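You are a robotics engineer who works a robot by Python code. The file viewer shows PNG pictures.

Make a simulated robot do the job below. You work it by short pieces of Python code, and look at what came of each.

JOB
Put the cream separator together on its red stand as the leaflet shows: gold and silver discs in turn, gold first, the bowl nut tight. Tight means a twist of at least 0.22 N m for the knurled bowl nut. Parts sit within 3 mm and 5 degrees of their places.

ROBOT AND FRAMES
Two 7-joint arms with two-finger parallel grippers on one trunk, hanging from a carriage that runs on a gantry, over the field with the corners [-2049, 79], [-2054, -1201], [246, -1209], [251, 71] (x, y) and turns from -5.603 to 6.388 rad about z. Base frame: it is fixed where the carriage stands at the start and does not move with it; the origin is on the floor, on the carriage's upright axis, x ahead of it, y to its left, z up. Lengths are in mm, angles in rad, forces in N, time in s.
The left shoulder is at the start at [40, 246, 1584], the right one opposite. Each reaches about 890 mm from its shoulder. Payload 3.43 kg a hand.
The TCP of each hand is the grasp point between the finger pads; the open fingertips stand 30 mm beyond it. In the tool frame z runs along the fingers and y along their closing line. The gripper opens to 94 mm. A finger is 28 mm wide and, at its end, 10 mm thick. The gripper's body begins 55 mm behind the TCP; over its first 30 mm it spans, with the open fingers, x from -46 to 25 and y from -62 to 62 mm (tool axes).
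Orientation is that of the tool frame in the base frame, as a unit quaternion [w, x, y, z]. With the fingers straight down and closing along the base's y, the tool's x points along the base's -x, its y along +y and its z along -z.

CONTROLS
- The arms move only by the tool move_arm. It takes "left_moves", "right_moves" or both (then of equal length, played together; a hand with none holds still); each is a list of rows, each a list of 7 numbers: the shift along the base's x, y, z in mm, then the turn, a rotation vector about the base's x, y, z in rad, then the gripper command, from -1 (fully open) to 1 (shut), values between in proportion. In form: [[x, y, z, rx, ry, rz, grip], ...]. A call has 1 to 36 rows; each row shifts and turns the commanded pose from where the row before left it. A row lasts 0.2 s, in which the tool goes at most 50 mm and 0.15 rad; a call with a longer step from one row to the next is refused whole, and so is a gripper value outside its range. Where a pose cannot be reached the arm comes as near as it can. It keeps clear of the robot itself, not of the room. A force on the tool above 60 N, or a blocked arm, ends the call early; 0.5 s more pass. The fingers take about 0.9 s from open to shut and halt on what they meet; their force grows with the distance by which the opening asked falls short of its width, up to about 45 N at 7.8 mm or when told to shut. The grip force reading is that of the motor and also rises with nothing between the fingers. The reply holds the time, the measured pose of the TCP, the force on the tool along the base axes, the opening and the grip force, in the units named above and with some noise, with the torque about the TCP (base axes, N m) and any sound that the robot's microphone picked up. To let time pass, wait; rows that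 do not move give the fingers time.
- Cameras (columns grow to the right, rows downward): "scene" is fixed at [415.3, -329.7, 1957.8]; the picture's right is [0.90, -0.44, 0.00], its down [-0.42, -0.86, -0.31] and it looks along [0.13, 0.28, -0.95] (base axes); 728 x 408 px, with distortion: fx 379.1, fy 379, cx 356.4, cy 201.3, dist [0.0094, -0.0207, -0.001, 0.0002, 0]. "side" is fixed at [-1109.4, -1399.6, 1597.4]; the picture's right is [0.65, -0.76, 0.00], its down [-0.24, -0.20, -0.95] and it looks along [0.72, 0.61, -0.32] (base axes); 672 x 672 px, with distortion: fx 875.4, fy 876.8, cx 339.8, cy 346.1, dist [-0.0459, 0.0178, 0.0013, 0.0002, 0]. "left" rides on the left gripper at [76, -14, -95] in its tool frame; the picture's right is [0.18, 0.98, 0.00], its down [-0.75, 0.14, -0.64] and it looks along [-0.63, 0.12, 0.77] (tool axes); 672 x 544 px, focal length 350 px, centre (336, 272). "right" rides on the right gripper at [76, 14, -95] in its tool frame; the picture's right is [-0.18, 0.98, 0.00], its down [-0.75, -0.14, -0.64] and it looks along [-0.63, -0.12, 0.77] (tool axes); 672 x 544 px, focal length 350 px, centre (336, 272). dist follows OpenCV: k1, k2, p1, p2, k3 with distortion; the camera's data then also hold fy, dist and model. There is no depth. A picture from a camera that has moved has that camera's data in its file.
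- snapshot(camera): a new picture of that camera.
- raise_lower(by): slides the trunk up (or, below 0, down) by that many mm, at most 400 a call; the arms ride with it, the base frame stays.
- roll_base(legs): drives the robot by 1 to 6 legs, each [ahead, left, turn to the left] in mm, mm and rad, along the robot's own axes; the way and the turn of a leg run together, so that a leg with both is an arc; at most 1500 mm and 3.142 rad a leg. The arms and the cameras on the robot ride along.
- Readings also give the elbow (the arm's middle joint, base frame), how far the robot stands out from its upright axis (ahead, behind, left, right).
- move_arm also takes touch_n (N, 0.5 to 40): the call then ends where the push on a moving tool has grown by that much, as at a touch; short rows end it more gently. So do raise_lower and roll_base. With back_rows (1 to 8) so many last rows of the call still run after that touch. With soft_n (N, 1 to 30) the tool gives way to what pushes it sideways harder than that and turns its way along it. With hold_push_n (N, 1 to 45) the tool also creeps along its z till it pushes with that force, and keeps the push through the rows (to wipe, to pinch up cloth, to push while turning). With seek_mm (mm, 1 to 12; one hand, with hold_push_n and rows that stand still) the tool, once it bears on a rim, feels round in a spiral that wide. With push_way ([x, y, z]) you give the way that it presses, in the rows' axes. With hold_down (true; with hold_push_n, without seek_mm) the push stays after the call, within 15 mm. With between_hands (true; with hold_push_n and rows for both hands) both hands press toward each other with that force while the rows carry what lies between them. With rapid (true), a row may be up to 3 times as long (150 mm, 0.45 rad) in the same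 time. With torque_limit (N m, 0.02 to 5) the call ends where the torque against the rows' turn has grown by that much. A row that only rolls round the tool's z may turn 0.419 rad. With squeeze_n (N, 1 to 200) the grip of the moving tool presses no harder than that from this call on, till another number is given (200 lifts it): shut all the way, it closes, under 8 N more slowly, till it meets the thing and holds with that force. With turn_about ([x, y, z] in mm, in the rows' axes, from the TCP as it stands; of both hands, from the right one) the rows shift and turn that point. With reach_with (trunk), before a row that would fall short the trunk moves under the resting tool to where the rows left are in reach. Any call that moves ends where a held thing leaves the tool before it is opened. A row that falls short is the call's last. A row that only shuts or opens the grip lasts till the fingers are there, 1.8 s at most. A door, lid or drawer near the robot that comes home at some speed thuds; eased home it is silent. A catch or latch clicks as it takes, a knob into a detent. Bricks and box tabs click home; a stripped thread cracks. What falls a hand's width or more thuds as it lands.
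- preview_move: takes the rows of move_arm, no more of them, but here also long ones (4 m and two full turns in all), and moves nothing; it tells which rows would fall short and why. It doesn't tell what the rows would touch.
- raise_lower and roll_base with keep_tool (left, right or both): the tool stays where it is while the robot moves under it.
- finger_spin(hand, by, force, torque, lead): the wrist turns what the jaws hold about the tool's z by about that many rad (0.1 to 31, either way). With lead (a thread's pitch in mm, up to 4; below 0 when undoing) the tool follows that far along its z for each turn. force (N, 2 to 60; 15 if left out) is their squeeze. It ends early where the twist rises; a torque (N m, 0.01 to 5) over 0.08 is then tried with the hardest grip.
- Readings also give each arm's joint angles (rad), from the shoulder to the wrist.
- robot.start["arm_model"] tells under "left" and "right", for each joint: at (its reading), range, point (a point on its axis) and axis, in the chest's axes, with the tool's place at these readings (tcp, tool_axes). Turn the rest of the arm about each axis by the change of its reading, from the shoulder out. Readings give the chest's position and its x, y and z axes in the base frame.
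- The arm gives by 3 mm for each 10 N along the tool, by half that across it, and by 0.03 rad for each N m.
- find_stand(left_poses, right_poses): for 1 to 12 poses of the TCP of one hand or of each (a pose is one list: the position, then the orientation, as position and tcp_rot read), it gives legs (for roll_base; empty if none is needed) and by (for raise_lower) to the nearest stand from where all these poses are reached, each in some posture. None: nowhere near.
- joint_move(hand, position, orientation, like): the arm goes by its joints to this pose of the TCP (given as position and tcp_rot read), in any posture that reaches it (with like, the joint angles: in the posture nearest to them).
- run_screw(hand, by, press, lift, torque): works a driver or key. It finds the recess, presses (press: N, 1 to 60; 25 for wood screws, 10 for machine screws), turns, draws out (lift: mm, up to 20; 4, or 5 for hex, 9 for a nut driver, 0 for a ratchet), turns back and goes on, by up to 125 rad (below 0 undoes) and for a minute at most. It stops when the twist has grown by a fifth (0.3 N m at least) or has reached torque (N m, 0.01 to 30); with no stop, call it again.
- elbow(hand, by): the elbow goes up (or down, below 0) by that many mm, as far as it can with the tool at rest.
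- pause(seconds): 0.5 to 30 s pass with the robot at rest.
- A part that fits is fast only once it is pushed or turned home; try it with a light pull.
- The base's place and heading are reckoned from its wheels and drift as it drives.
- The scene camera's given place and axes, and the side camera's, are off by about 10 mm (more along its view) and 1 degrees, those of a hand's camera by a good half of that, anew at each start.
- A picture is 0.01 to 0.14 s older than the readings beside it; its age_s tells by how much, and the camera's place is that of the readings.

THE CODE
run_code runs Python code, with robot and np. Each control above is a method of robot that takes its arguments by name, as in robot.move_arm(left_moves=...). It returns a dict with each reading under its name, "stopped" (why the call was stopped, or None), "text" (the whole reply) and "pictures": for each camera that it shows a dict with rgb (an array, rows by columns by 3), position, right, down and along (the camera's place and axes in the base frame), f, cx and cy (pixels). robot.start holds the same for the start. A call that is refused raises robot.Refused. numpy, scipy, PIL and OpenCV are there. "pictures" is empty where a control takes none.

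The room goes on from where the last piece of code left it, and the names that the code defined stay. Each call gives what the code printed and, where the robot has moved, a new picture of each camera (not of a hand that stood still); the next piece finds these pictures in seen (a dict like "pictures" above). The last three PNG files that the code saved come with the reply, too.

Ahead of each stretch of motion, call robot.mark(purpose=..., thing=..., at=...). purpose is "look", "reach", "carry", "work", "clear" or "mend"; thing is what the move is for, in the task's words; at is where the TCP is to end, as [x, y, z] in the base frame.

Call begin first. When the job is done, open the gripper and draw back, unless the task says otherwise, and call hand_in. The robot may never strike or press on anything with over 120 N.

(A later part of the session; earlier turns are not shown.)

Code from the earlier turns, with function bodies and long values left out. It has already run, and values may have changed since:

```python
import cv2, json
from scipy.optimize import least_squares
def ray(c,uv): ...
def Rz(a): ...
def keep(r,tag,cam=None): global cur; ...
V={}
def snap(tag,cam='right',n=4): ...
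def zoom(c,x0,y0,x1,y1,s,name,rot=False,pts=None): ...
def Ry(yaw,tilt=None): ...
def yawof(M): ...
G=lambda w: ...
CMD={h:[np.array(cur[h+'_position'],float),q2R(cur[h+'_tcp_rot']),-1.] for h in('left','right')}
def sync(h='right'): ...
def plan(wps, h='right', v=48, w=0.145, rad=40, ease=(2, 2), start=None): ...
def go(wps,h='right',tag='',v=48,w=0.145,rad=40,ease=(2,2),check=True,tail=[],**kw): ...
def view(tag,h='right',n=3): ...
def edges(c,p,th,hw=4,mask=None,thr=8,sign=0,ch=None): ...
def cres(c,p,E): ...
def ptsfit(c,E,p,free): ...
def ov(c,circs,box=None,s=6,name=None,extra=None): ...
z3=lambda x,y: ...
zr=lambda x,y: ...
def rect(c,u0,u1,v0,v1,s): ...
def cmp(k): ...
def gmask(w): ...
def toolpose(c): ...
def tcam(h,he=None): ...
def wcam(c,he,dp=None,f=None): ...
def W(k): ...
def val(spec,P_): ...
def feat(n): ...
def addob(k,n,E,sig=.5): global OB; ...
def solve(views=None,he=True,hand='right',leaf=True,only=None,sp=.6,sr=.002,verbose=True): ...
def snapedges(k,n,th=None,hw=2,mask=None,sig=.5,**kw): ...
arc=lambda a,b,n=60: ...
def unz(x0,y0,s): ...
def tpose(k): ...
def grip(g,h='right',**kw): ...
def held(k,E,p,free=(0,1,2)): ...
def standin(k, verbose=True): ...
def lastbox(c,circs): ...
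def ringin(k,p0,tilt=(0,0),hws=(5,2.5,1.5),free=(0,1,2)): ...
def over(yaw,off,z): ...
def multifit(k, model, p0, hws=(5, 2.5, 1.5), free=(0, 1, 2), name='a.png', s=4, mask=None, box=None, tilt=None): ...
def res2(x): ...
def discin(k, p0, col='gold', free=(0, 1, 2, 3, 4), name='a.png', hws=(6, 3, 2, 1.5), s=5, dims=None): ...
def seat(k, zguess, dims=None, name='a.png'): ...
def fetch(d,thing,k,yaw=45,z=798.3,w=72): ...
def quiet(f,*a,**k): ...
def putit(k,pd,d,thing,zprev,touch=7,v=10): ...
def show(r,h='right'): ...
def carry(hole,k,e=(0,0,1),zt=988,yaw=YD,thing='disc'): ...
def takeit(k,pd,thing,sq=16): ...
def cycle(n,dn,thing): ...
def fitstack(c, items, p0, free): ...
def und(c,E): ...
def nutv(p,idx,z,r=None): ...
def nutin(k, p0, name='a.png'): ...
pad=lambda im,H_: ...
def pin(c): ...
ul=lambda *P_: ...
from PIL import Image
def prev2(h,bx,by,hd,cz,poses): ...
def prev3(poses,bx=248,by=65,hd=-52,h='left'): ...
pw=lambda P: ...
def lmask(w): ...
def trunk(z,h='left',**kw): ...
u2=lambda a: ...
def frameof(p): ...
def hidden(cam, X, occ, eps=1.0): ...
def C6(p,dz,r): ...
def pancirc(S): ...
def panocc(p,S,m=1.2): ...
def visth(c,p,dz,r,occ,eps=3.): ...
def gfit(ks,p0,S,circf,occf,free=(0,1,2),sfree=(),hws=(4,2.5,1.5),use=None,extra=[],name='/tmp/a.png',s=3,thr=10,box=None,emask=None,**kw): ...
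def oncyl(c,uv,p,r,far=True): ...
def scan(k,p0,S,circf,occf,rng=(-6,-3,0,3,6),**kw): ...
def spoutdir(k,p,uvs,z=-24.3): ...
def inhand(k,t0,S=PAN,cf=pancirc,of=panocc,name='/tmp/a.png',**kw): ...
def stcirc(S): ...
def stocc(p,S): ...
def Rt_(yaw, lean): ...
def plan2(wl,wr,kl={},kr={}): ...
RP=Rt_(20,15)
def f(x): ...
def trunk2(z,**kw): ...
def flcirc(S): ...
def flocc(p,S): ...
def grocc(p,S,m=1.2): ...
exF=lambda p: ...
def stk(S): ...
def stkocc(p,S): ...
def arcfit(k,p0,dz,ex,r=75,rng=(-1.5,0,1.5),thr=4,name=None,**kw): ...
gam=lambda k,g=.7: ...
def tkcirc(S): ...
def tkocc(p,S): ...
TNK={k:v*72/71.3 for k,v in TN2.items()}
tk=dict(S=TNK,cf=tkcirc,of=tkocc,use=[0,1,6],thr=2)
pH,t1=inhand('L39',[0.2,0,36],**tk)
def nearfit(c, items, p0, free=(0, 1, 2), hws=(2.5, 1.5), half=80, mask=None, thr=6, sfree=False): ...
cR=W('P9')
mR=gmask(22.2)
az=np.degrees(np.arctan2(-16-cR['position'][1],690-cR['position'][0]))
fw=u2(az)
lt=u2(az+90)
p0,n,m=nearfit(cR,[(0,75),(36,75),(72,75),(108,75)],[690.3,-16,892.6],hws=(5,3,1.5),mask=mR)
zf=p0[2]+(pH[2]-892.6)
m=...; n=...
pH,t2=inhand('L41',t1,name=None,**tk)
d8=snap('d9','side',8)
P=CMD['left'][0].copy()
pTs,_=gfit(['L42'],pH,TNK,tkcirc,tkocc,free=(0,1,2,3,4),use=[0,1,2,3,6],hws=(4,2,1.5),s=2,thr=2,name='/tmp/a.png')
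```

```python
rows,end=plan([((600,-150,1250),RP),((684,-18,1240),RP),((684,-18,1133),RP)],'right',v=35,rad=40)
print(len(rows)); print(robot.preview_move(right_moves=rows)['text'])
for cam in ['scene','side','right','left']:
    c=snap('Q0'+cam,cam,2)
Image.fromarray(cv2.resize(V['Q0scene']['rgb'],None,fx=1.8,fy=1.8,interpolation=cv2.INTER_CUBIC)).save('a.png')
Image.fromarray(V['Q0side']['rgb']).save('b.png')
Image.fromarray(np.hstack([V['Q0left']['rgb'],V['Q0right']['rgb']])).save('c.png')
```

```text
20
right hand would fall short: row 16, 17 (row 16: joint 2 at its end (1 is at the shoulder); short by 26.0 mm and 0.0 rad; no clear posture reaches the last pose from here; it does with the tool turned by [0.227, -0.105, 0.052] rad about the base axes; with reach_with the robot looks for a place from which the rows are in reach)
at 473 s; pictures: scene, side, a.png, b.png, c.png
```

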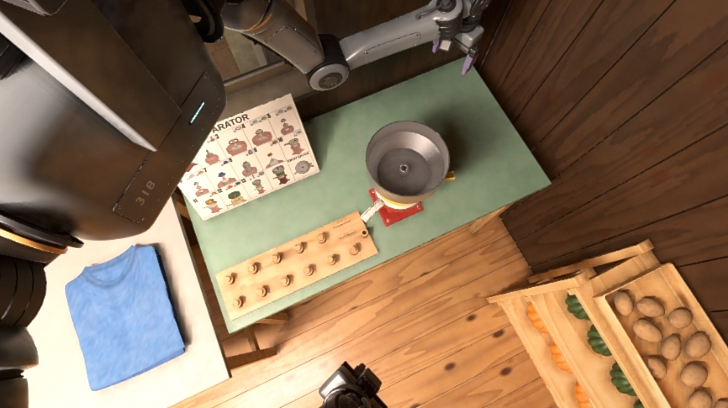

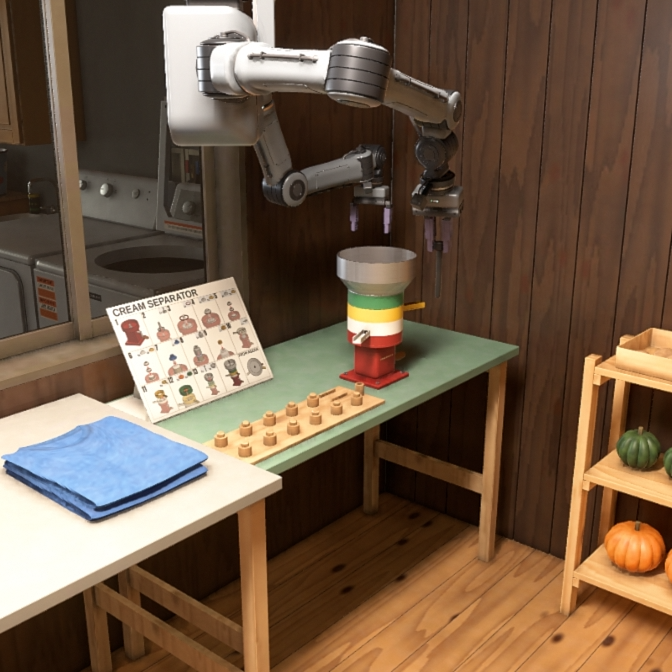

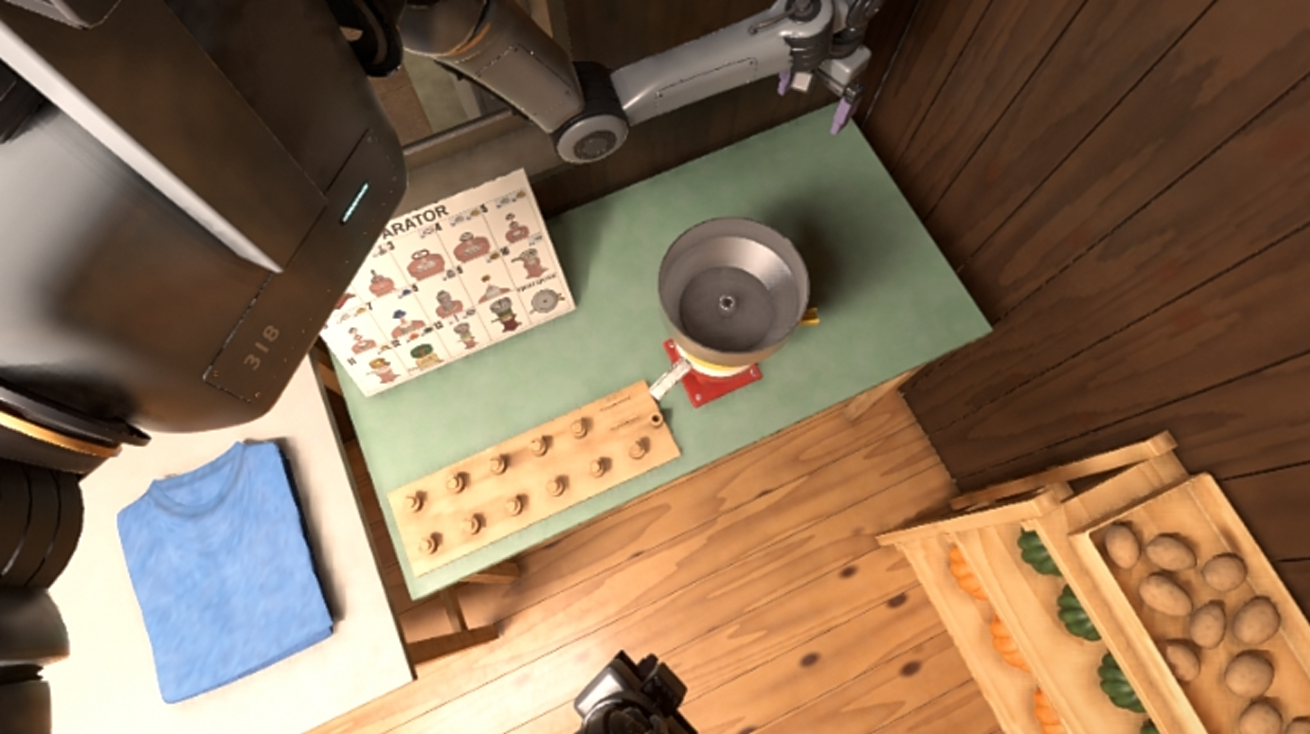

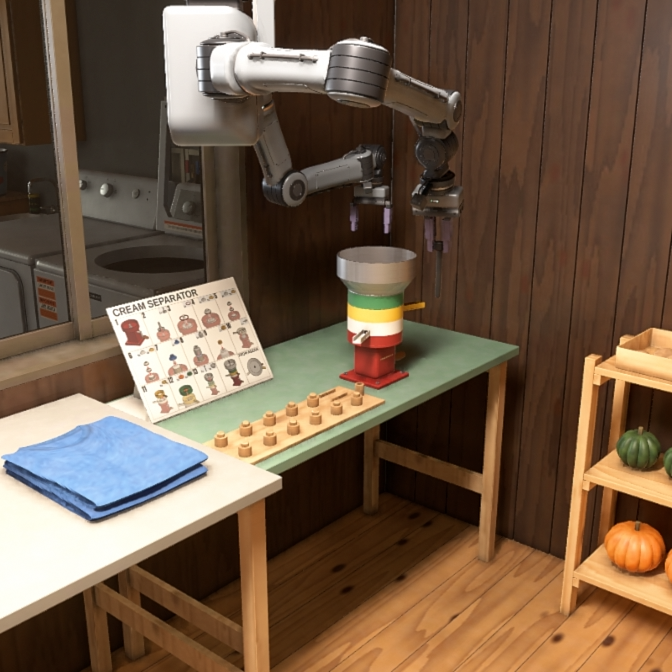

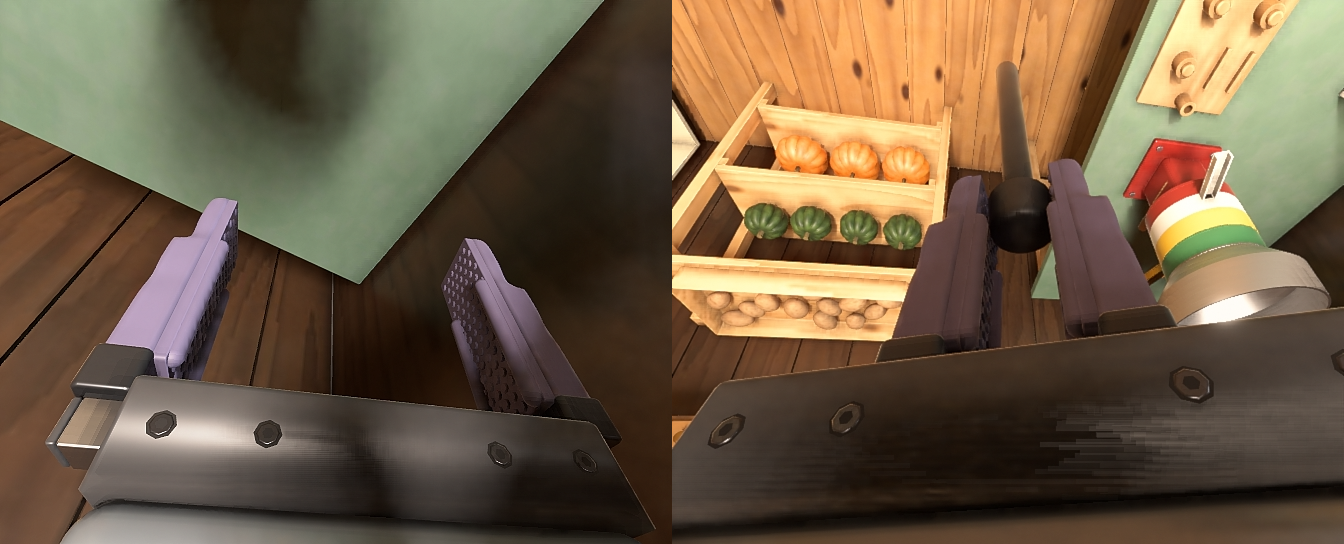

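```python
AX=np.array([690.5,-16.9])
off0=np.array([6.3,1.1,0])
def tcpfor(yaw,z):
    o=Rz(np.radians(yaw-20))@off0
    return np.array([AX[0]-o[0],AX[1]-o[1],z])
for yaw in [-60,-40,-20,0,20,40,60,80]:
    Rr=Rt_(yaw,15)
    rows,end=plan([((570,-170,1250),Rt_((yaw+20)/2,15)),(tcpfor(yaw,1240),Rr),(tcpfor(yaw,1128),Rr)],'right',v=35,rad=40)
    print(yaw,len(rows),robot.preview_move(right_moves=rows)['text'][:260])
print(robot.start['arm_model']['right'])
```

```text
-60 20 right hand would fall short: row 13, 14, 15, 16 (row 13: joint 5, 7 at its end (1 is at the shoulder); short by 16.0 mm and 0.052 rad; no clear posture reaches the last pose from here; it does with the tool turned by [0.262, -0.436, 0.14] rad about the base ax
-40 20 right hand would fall short: row 14, 15, 16, 17 (row 14: joint 2, 5 at its end (1 is at the shoulder); short by 9.0 mm and 0.035 rad; no clear posture reaches the last pose from here; it does with the tool turned by [0.384, -0.332, 0.14] rad about the base axe
-20 20 right hand would fall short: row 15, 16, 17 (row 15: joint 2, 5 at its end (1 is at the shoulder); short by 24.0 mm and 0.035 rad; no clear posture reaches the last pose from here; it does with the tool turned by [0.105, -0.227, 0.052] rad about the base axes;
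0 20 right hand would fall short: row 15, 16, 17 (row 15: joint 2 at its end (1 is at the shoulder); short by 7.0 mm and 0.0 rad; no clear posture reaches the last pose from here; it does with the tool turned by [0.175, -0.192, 0.052] rad about the base axes; with 
20 20 right hand would fall short: row 16, 17 (row 16: joint 2 at its end (1 is at the shoulder); short by 29.0 mm and 0.0 rad; no clear posture reaches the last pose from here; it does with the tool turned by [0.227, -0.105, 0.052] rad about the base axes; with rea
40 20 right hand would fall short: row 16, 17, 18 (row 16: joint 2 at its end (1 is at the shoulder); short by 25.0 mm and 0.017 rad; no clear posture reaches the last pose from here; it does with the tool turned by [0.175, -0.209, 0.0] rad about the base axes; with
60 20 right hand would fall short: row 16, 17, 18, 19 (row 16: joint 2 at its end (1 is at the shoulder); short by 32.0 mm and 0.07 rad; no clear posture reaches the last pose from here; it does with the tool turned by [0.227, -0.122, 0.0] rad about the base axes; w
80 20 right hand would fall short: row 15, 16, 17, 18, 19 (row 15: joint 2 at its end (1 is at the shoulder); short by 12.0 mm and 0.035 rad; no clear posture reaches the last pose from here; it does with the tool turned by [-0.087, -0.506, -0.14] rad about the base
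{'at': [0.3728, -0.00628, 0.04643, 1.30638, -0.21502, -1.68093, 0.17279], 'range': [[-1.15192, 2.96706], [-0.40143, 2.56563], [-2.56563, 2.56563], [0.03491, 2.51327], [-1.46608, 1.46608], [-2.00713, 2.00713], [-3.00197, 3.00197]], 'point': [[40.0, -173.2, 0.0], [40.0, -246.2, 0.0], [77.0, -245.5, -94.6], [192.5, -245.5, -304.1], [477.0, -257.1, -304.8], [553.6, -243.8, -296.2], [553.6, -243.8, -351.2]], 'axis': [[0.0, -1.0, 0.0], [-0.9313, 0.0, -0.3643], [0.3643, 0.0063, -0.9313], [-0.0409, -0.9989, -0.0228], [0.1084, 0.0182, -0.9939], [0.172, -0.9851, 0.0007], [0.0002, -0.0007, -1.0]], 'slides': [False, False, False, False, False, False, False], 'tcp': [553.6, -243.9, -486.2], 'tool_axes': [[-1.0, 0.0, -0.0002], [0.0, 1.0, -0.0007], [0.0002, -0.0007, -1.0]]}
at 473 s; pictures: scene, side
```

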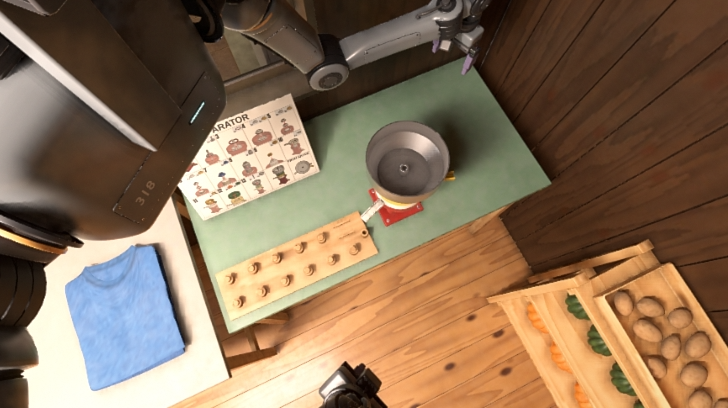

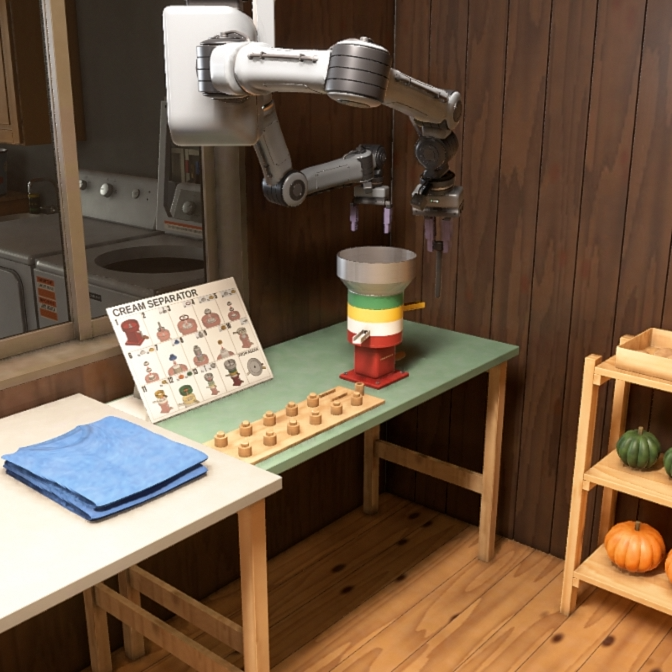

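```python
def prevpath(wps,hd,bx=220.8,by=54.1,cz=1576,h='right',ride=True,v=35):
    # path given in the world after the base has gone to (bx,by,hd); hand rides along
    Rb=Rz(np.radians(hd)); Rn=np.array(cur['chest axes']).T; c0=np.array(cur['robot x, y, heading'][:2]+[cur['chest position'][2]])
    f=lambda p:Rn@Rb.T@(np.array(p,float)-[bx,by,cz])+c0
    w2=[(f(p),Rn@Rb.T@R) for p,R in wps]
    rows,end=plan(w2,h,v=v,rad=40)
    return len(rows),robot.preview_move(**{h+'_moves':rows})['text'][:200]
for hd in [-40,-35,-30,-25,-20]:
    for yaw in [10,20,40]:
        Rr=Rt_(yaw,15)
        print(hd,yaw,prevpath([(tcpfor(yaw,1245),Rr),(tcpfor(yaw,1125),Rr)],hd))
    print('left',prevpath([((931,189,1128),Ry(20))],hd,h='left'))
```

```text
-40 10 (18, 'every row is in reach')
-40 20 (18, 'every row is in reach')
-40 40 (18, 'every row is in reach')
left (6, 'every row is in reach')
-35 10 (17, 'every row is in reach')
-35 20 (17, 'every row is in reach')
-35 40 (17, 'every row is in reach')
left (7, 'every row is in reach')
-30 10 (16, 'every row is in reach')
-30 20 (16, 'every row is in reach')
-30 40 (16, 'every row is in reach')
left (9, 'every row is in reach')
-25 10 (15, 'every row is in reach')
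-25 20 (15, 'every row is in reach')
-25 40 (15, 'every row is in reach')
left (11, 'every row is in reach')
-20 10 (14, 'every row is in reach')
-20 20 (14, 'every row is in reach')
-20 40 (14, 'every row is in reach')
left (13, 'every row is in reach')
at 473 s; pictures: scene, side
```

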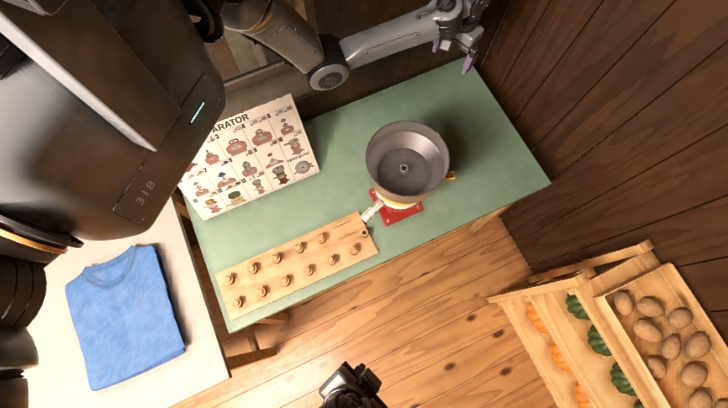

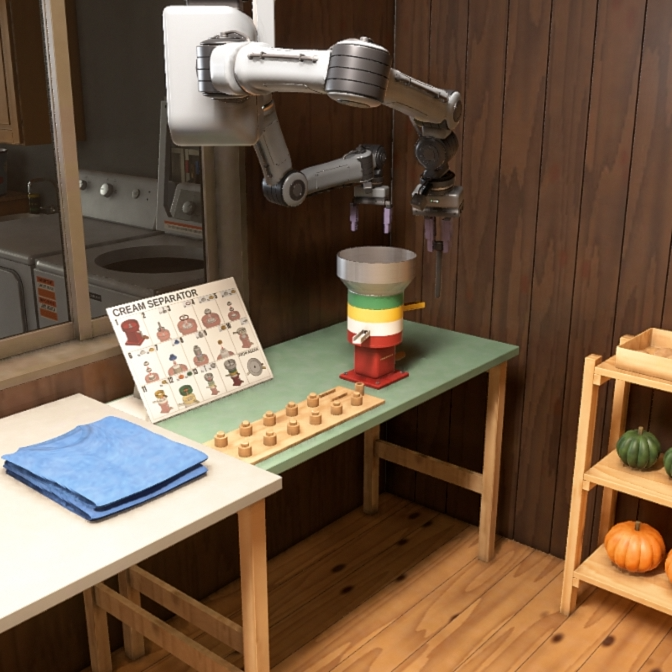

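```python
robot.mark(purpose='carry',thing='plug',at=[684,-18,1134])
r=keep(robot.roll_base(legs=[[0,0,float(np.radians(14))]],keep_tool='left'),'turn')
show(r,'right'); show(r,'left'); print(r['robot x, y, heading'],r['left_elbow'],r['right_elbow'])
sync('right'); sync('left')
print(yawof(CMD['right'][1]), CMD['right'])
```

```text
t 475.9 stop None | p [487.9, -364.1, 1246.5] yaw 33.9 z [0.214, 0.142, -0.967] F [-0.6, -0.4, 0.6] T [0.01, 0.02, -0.01] w 22.2 gf 34.8 chest z 1576.0
t 475.9 stop None | p [930.3, 188.0, 1129.9] yaw 20.3 z [0.003, 0.005, -1.0] F [-0.3, -0.3, 0.4] T [-0.02, 0.0, -0.01] w 92.3 gf 0.0 chest z 1576.0
[216.5, 63.0, -0.601] [572.5, 223.7, 1289.6] [170.4, -498.8, 1571.5]
33.88541619450869 [array([ 487.9, -364.1, 1246.5]), array([[-0.802, -0.557,  0.214],
       [-0.539,  0.83 ,  0.142],
       [-0.257, -0.001, -0.967]]), 0.6595744680851063]
at 476 s; pictures: scene, right, side
```

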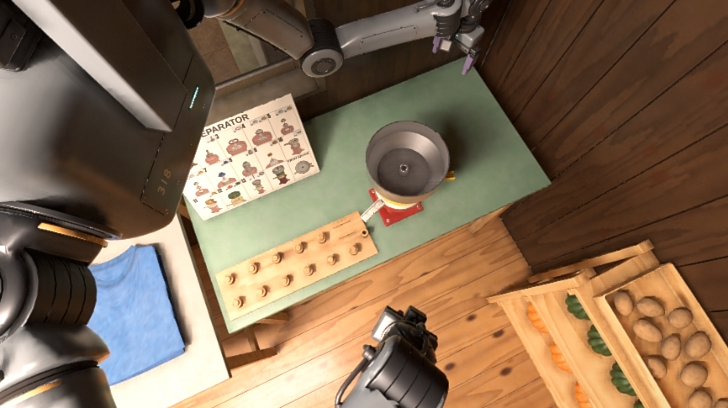

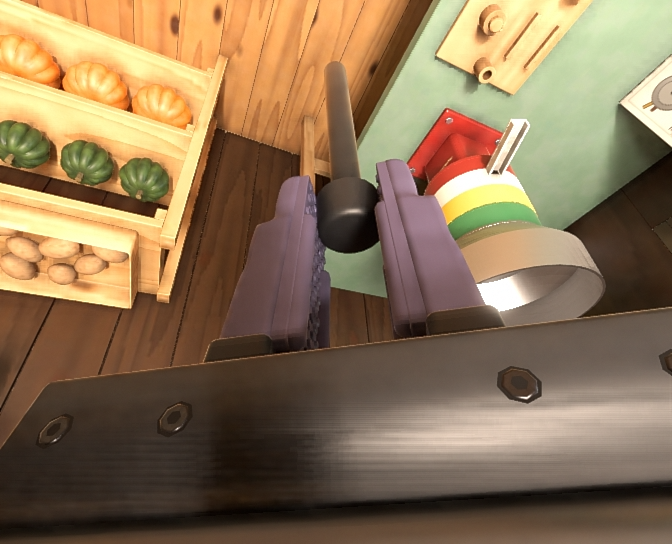

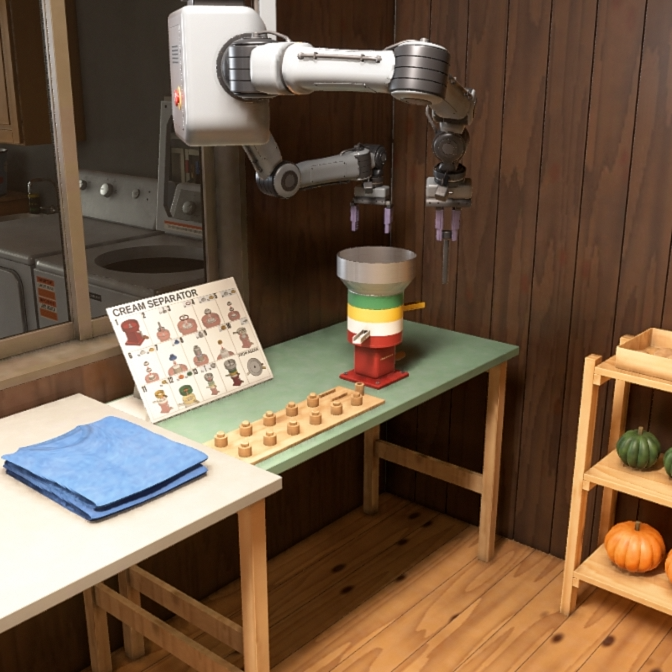

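```python
YP=30; RP2=Rt_(YP,15)
rows,end=plan([(tcpfor(YP,1247),RP2),(tcpfor(YP,1125),RP2)],'right',v=35,rad=40)
t=robot.preview_move(right_moves=rows)['text']; print(t)
if 'every row' in t:
    robot.mark(purpose='carry',thing='plug',at=[684,-19,1134])
    go([(tcpfor(YP,1247),RP2),(tcpfor(YP,1175),RP2)],'right',v=35,rad=40,ease=(2,3))
    c=view('PL1','right',4); print(cur['right_joint angles'])
    zoom(c,240,0,440,200,5,'a.png')
```

```text
every row is in reach
t 479.6 stop None | p [685.1, -19.6, 1173.3] yaw 29.9 z [0.226, 0.128, -0.966] F [-0.2, 0.6, -0.7] T [0.02, 0.04, -0.03] w 22.2 gf 35.2 chest z 1579.0
[1.382, -0.251, -1.838, 1.185, -1.045, -0.166, 1.861]
at 480 s; pictures: scene, right, side, a.png
```

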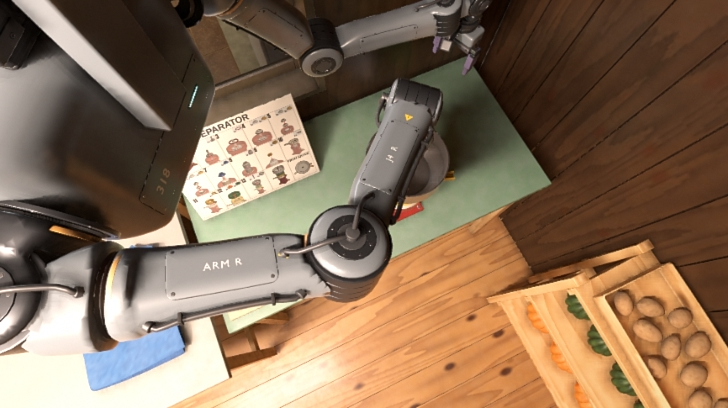

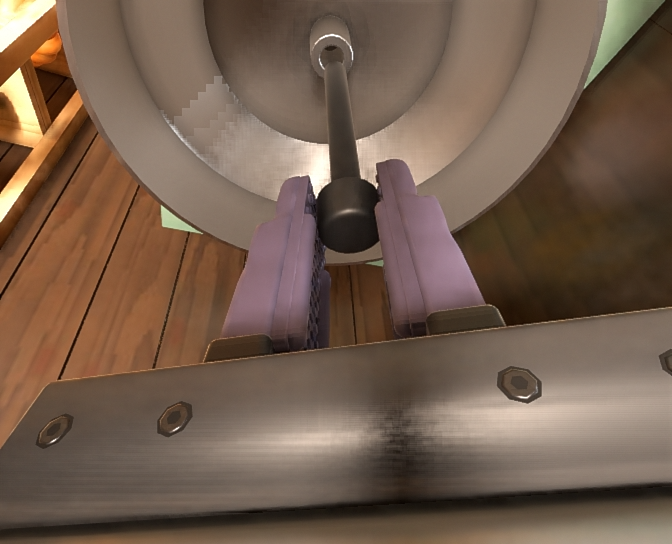

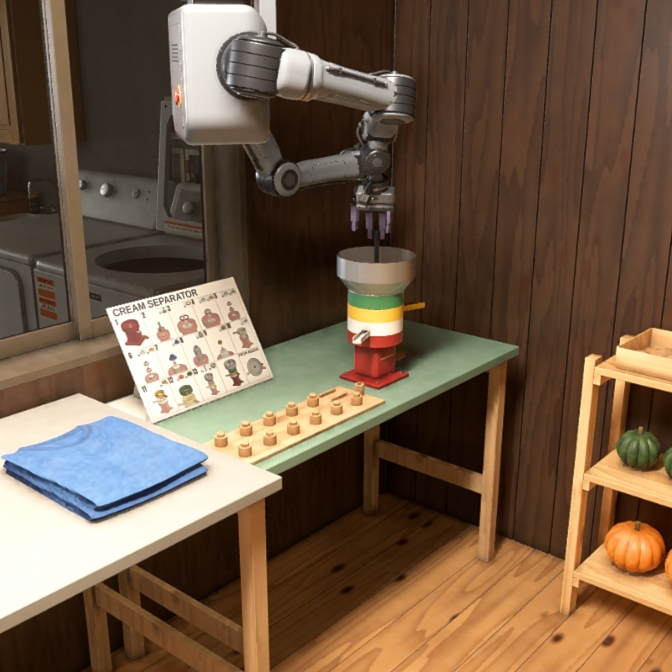

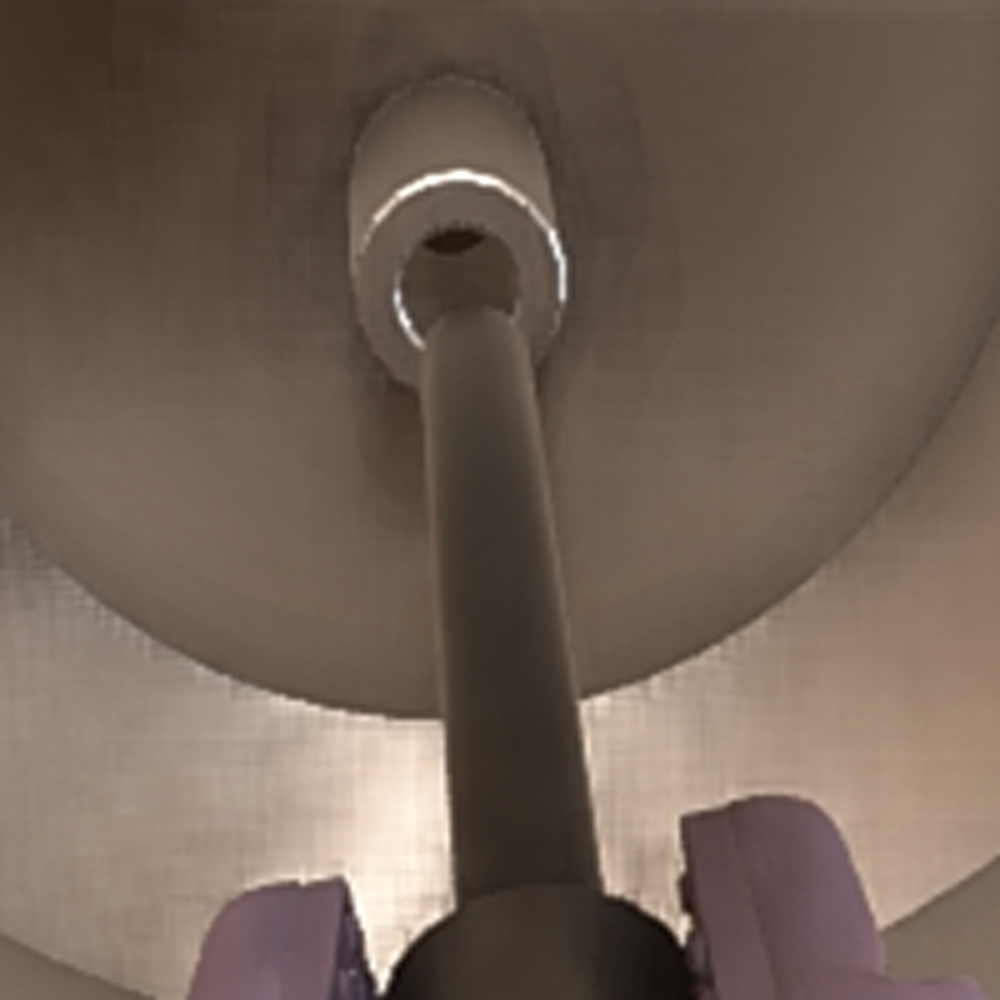

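```python
c=W('PL1')
pt,Rt=tpose('PL1'); print(pt,Rt[:,2],c['position'])
a=zoom(V['PL1'],300,10,370,100,10,None)
b=zoom(V['Q0right'],300,10,370,100,10,None)
a2=np.clip((a.astype(float)-50)*2.2,0,255).astype(np.uint8)
Image.fromarray(np.hstack([a2,b])).save('a.png')
```

```text
[ 684.556  -18.964 1173.484] [ 0.227  0.13  -0.965] [ 608.602  -54.052 1239.242]
at 480 s; pictures: a.png
```

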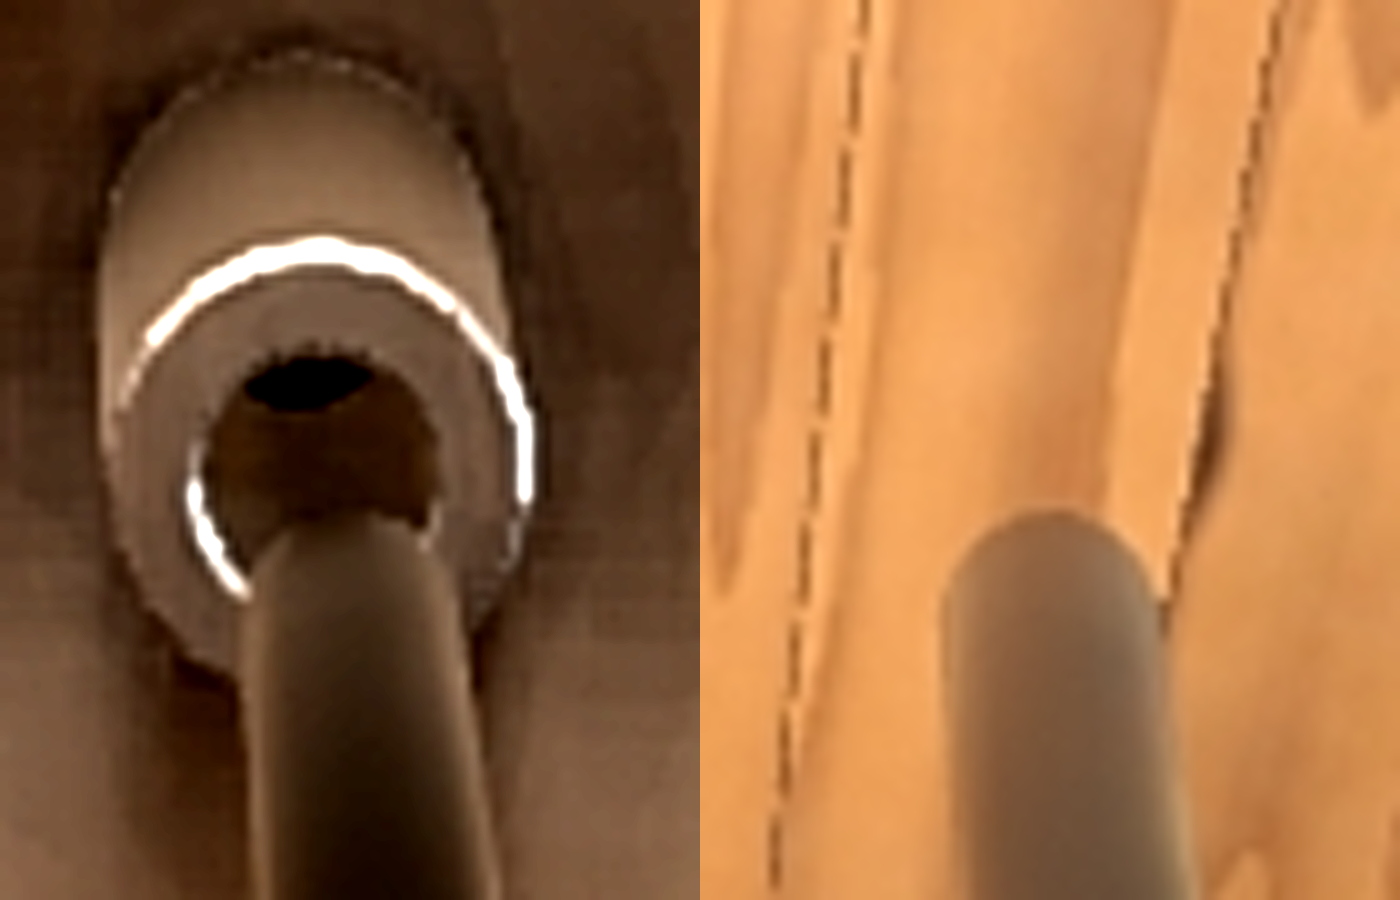

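```python
U=unz(300,10,10)
hole=U((202,470),(210,425),(240,380),(280,353),(320,348),(365,356),(405,385),(432,425),(442,470),(436,510),(207,520),(225,560))
outer=U((108,450),(125,370),(150,328),(200,275),(260,243),(320,236),(380,247),(440,282),(490,335),(525,400),(535,460),(525,540),(490,605),(112,510),(135,585),(180,645))
base=U((112,200),(140,140),(190,92),(250,62),(305,52),(360,62),(420,98),(465,160))
tip=U((243,610),(250,570),(275,537),(310,516),(350,509),(390,516),(425,540),(450,575),(462,615))
for z in [1030.4]:
    ph=ptsfit(c,hole,[690,-17,z,6.5],[0,1,3]); po=ptsfit(c,outer,[690,-17,z,11.4],[0,1,3])
    print('hole',ph,cres(c,ph,np.array(hole)).std(),'outer',po,cres(c,po,np.array(outer)).std())
pb=ptsfit(c,base,[690,-17,1004.5,11.4],[0,1]); print('base',pb)
zt=pt[2]-129
for z in [zt-2,zt,zt+2]:
    pp=ptsfit(c,tip,[690,-17,z,5.5],[0,1,3]); print('tip',pp,cres(c,pp,np.array(tip)).std(), pp[:3]-pt)
# tank rim/floor check with this camera
print(TNK,pTs)
ov(c,[[ph[0],ph[1],1030.4,ph[3]],[ph[0],ph[1],1030.4,11.4],[ph[0],ph[1],1004.5,11.4],[ph[0],ph[1],1097,105]],box=[40,0,640,280],s=2,name='a.png');
```

```text
hole [ 690.422  -17.17  1030.4      6.689] 0.11052908289141337 outer [ 690.373  -17.237 1030.4     11.839] 0.2451129613595369
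base [ 690.287  -17.537 1004.5     11.4  ]
tip [ 692.134  -15.463 1042.484    5.981] 0.17415696148120408 [   7.578    3.501 -131.   ]
tip [ 691.285  -15.855 1044.484    5.921] 0.17415696143016135 [   6.729    3.109 -129.   ]
tip [ 690.436  -16.247 1046.484    5.86 ] 0.1741569615477926 [   5.88     2.717 -127.   ]
{'rf': 72.0, 'zk': np.float64(39.2382672104441), 'ri': np.float64(101.97034171203234), 'zr': np.float64(92.3290024332101), 'ro': np.float64(104.95133732998433), 'rt': np.float64(11.340238579685684), 'zt': np.float64(25.89290770860669), 'rh': np.float64(6.486312459951163)} [ 691.273  -16.899 1004.494    0.001   -0.001]
at 480 s; pictures: a.png
```

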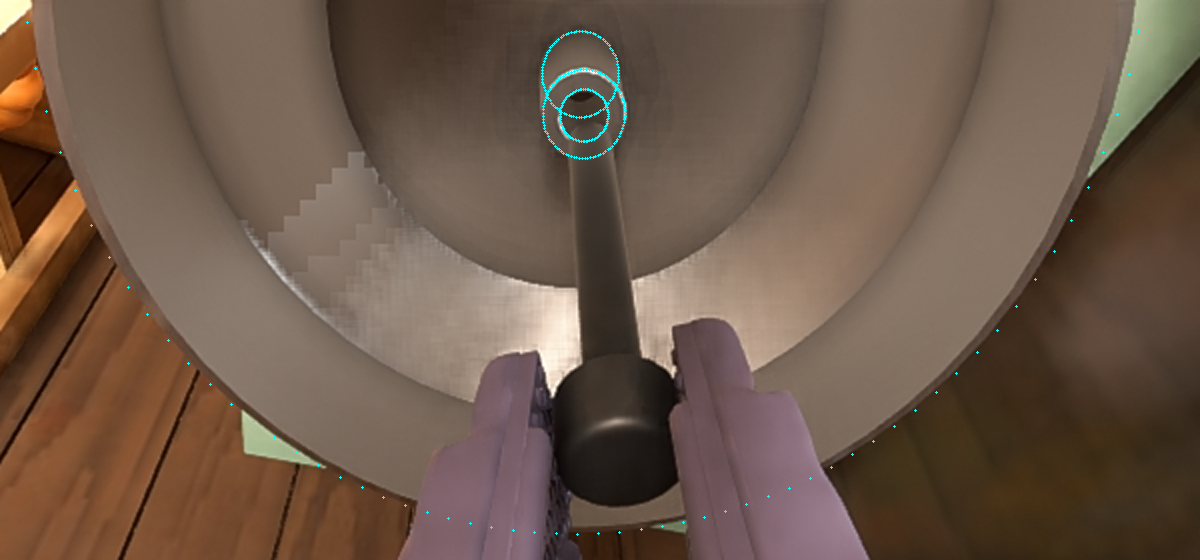

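```python
_lm=lmask
def rmask(w):
    m=gmask(w); cv2.fillConvexPoly(m,np.array([(321,60),(349,60),(362,180),(382,200),(382,260),(312,260),(312,200),(326,180)]),0); return m
lmask=rmask
try:
    pR,SR=gfit(['PL1'],[690.4,-17.2,1003,0,0],TNK,tkcirc,tkocc,free=(0,1,2),use=[0,3,5,6],hws=(5,2.5,1.5),thr=6,name='a.png',s=2)
    pR2,_=gfit(['PL1'],pR,TNK,tkcirc,tkocc,free=(0,1,2,3,4),use=[0,1,3,4,5,6],hws=(2.5,1.5),thr=6,name=None)
finally:
    lmask=_lm
for z in [1028.4,1029.4,1030.4]:
    print(ptsfit(c,hole,[690,-17,z,6.5],[0,1,3]))
# shaft silhouette in the tool frame, from the picture with a light background
img=V['Q0right']['rgb'].astype(float)[:,:,0]
tc=tcam('right'); L=[];Rr=[]
from scipy.ndimage import map_coordinates
for y in range(74,172,3):
    xl=324.3+(y-74)*0.062; xr=346.6+(y-74)*0.128
    for x0,sg,out in[(xl,-1,L),(xr,1,Rr)]:
        xs=np.arange(x0-3.5,x0+3.5,.1); v=map_coordinates(img,[np.full_like(xs,y),xs],order=3); g=np.gradient(v)*sg; i=np.argmax(g); out.append((xs[i],y,g[i]*10))
L=np.array(L);Rr=np.array(Rr)
def dist(p,d,uv):
    r_=ray(tc,uv); n=np.cross(r_,d); n/=np.linalg.norm(n); return (p-tc['position'])@n
dn=Rt.T@np.array([0,0,-1.]); print('vertical in tool',dn)
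for rs in [5.5,5.75,6.0]:
    def f(x):
        p=np.array([x[0],x[1],21.]); d=np.array([x[2],x[3],1.]); d/=np.linalg.norm(d)
        return np.array([abs(dist(p,d,uv[:2]))-rs for uv in np.vstack([L,Rr])])
    so=least_squares(f,[0,0,dn[0]/dn[2],dn[1]/dn[2]],loss='cauchy',f_scale=.1); d=np.r_[so.x[2:],1]; d/=np.linalg.norm(d); print(rs,so.x[:2],d,Rt@d,np.median(abs(so.fun)))
# with the axis held through tool (x0,y0,21) and vertical in the lean plane, radius free
for x0 in [-1,0,1]:
    def f(x):
        p=np.array([x0,x[0],21.]); d=np.array([dn[0]/dn[2],x[1],1.]); d/=np.linalg.norm(d)
        return np.array([abs(dist(p,d,uv[:2]))-x[2] for uv in np.vstack([L,Rr])])
    so=least_squares(f,[0,0,5.8],loss='cauchy',f_scale=.1); print(x0,so.x,np.median(abs(so.fun)))
zoom(V['Q0right'],300,50,400,270,5,'b.png',pts=np.vstack([L,Rr])[:,:2]);
```

```text
['PL1'] p [ 691.36  -17.04 1003.26] tilt deg [0. 0.] {} in tool [ 37.86  -1.62 166.1 ] med 0.23
    [(92, -0.1), (75, 0.1), (116, 0.2), (97, -0.3)]
['PL1'] p [ 691.27  -17.1  1003.33] tilt deg [-0.1   0.03] {} in tool [ 37.94  -1.62 166.01] med 0.26
    [(92, -0.1), (67, -0.0), (75, 0.1), (65, -1.2), (115, 0.3), (105, -0.2)]
[ 691.206  -16.817 1028.4      6.753]
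[ 690.814  -16.993 1029.4      6.721]
[ 690.422  -17.17  1030.4      6.689]
vertical in tool [0.261 0.001 0.965]
5.5 [-0.76   0.061] [ 0.259 -0.009  0.966] [ 0.007 -0.007 -1.   ] 0.08743018575197192
5.75 [-4.961 -0.228] [ 0.259 -0.009  0.966] [ 0.007 -0.007 -1.   ] 0.09084936723927983
6.0 [-9.164 -0.518] [ 0.259 -0.009  0.966] [ 0.007 -0.007 -1.   ] 0.09451149270485848
-1 [ 0.047 -0.009  5.504] 0.08753914437696864
0 [ 0.116 -0.009  5.445] 0.08662062331579135
1 [ 0.185 -0.009  5.386] 0.0857009080009794
at 480 s; pictures: a.png, b.png
```

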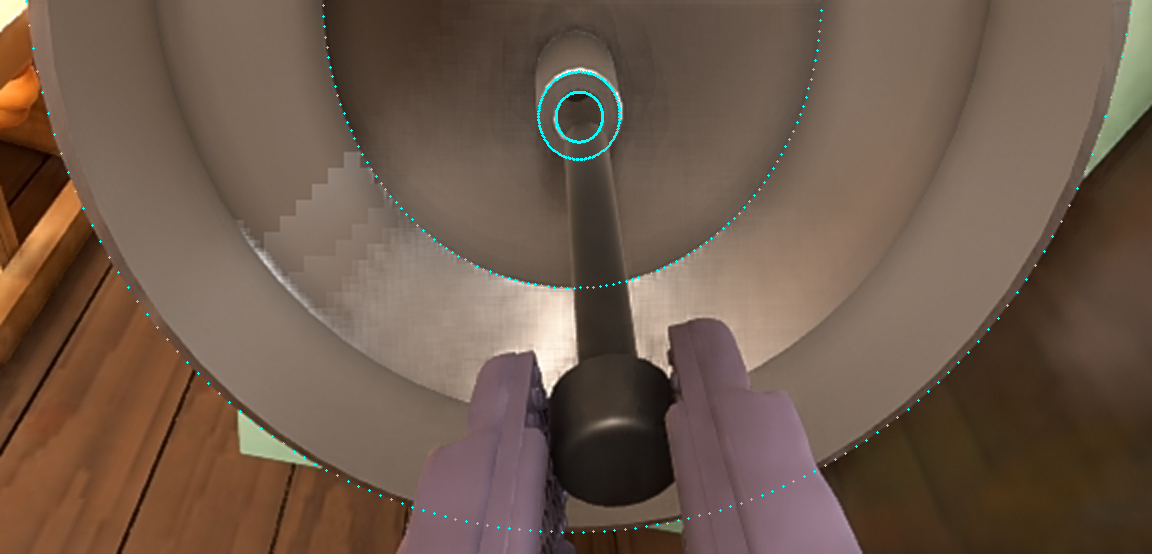

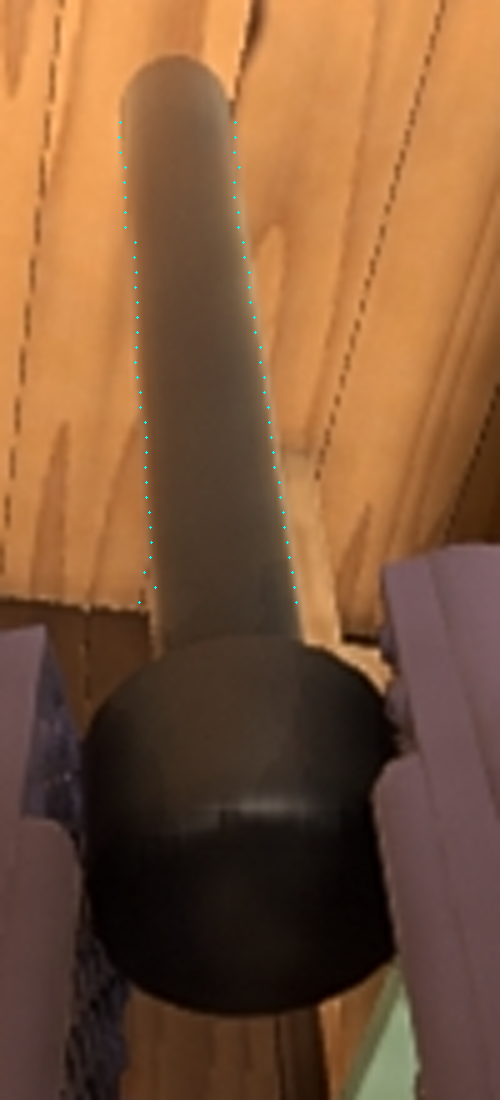

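```python
robot.mark(purpose='carry',thing='plug',at=[685.5,-19.8,1133])
p=CMD['right'][0]+[0.4,-0.6,-13]
go([(p,)],'right',v=5,ease=(1,1),touch_n=3)
view('PL2','right',4); c=W('PL2'); pt,Rt=tpose('PL2'); print(pt)
a=zoom(V['PL2'],300,10,370,100,10,None)
Image.fromarray(np.clip((a.astype(float)-50)*2.2,0,255).astype(np.uint8)).save('a.png')
```

```text
t 480.7 stop None | p [684.7, -19.6, 1161.8] yaw 29.9 z [0.226, 0.13, -0.965] F [-0.1, 0.5, 0.9] T [0.01, -0.02, -0.02] w 22.2 gf 34.9 chest z 1579.0
[ 685.059  -18.803 1161.441]
at 481 s; pictures: scene, right, side, a.png
```

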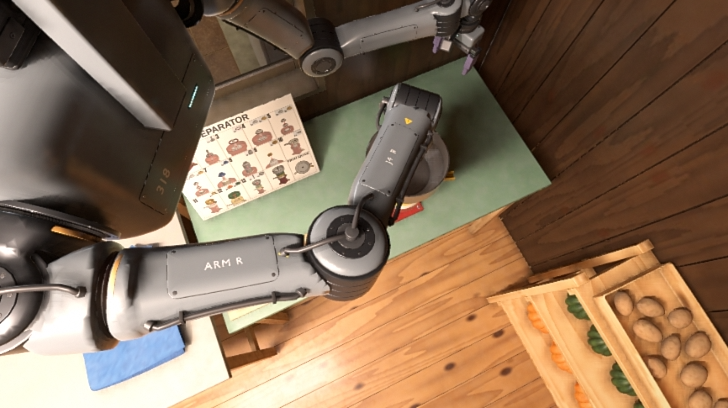

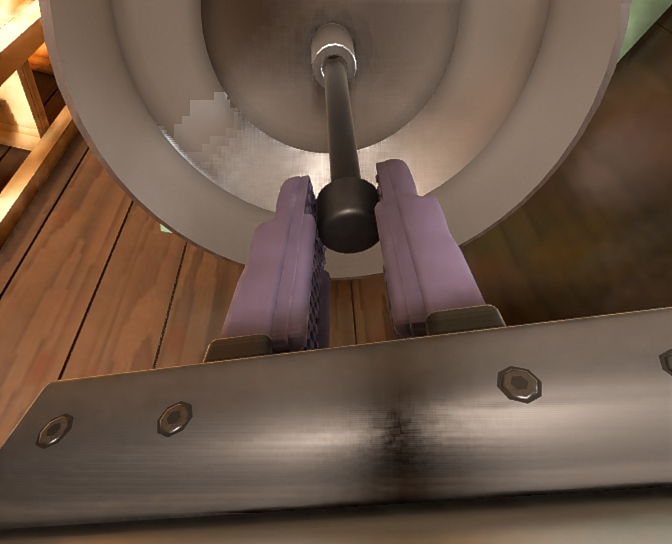

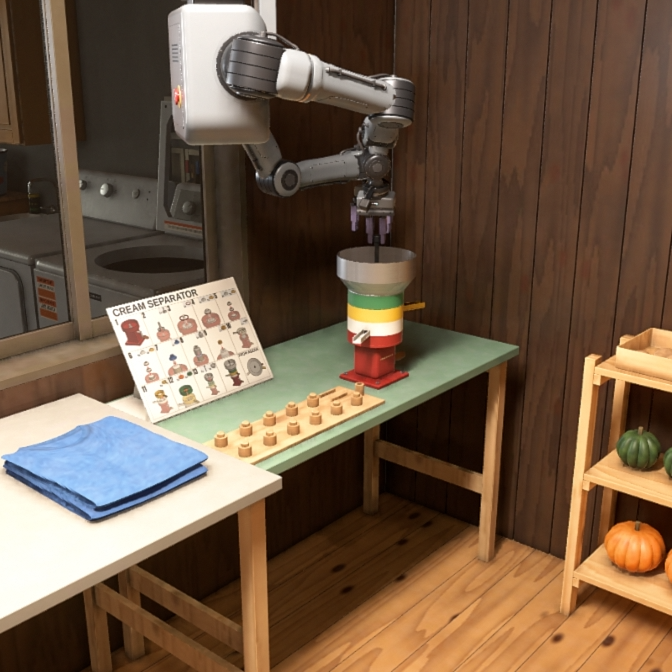

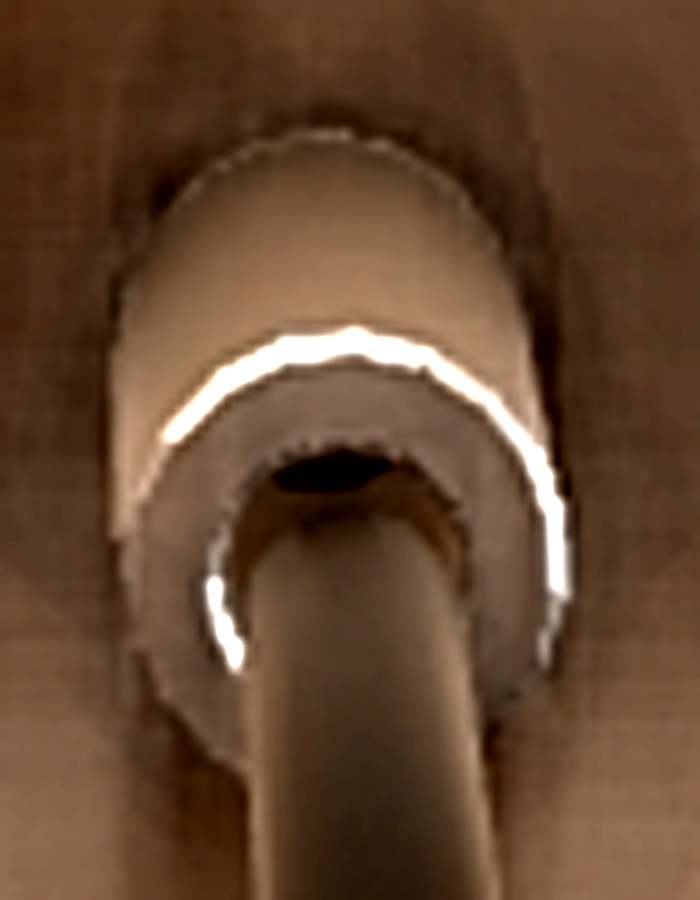

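```python
robot.mark(purpose='carry',thing='plug',at=[685,-20,1132])
p=CMD['right'][0]+[-0.45,-0.3,-1.0]
go([(p,),(p+[0,0,-33],)],'right',v=3.2,rad=0,ease=(2,2),touch_n=3.5)
view('PL3','right',4); c=W('PL3'); pt,Rt=tpose('PL3'); print(pt)
a=zoom(V['PL3'],295,20,385,130,8,None)
Image.fromarray(np.clip((a.astype(float)-40)*2.0,0,255).astype(np.uint8)).save('a.png')
```

```text
t 483.3 stop stopped in row 11 (right hand): the force on the tool changed by as much as was asked; the commanded pose now lies on the row's line, as far along as the tool got | p [684.7, -20.9, 1137.9] yaw 29.9 z [0.226, 0.13, -0.965] F [-0.5, 0.3, 1.2] T [0.03, 0.03, 0.01] w 22.2 gf 34.8 chest z 1578.9
[ 684.544  -20.103 1137.897]
at 483 s; pictures: scene, right, side, a.png
```

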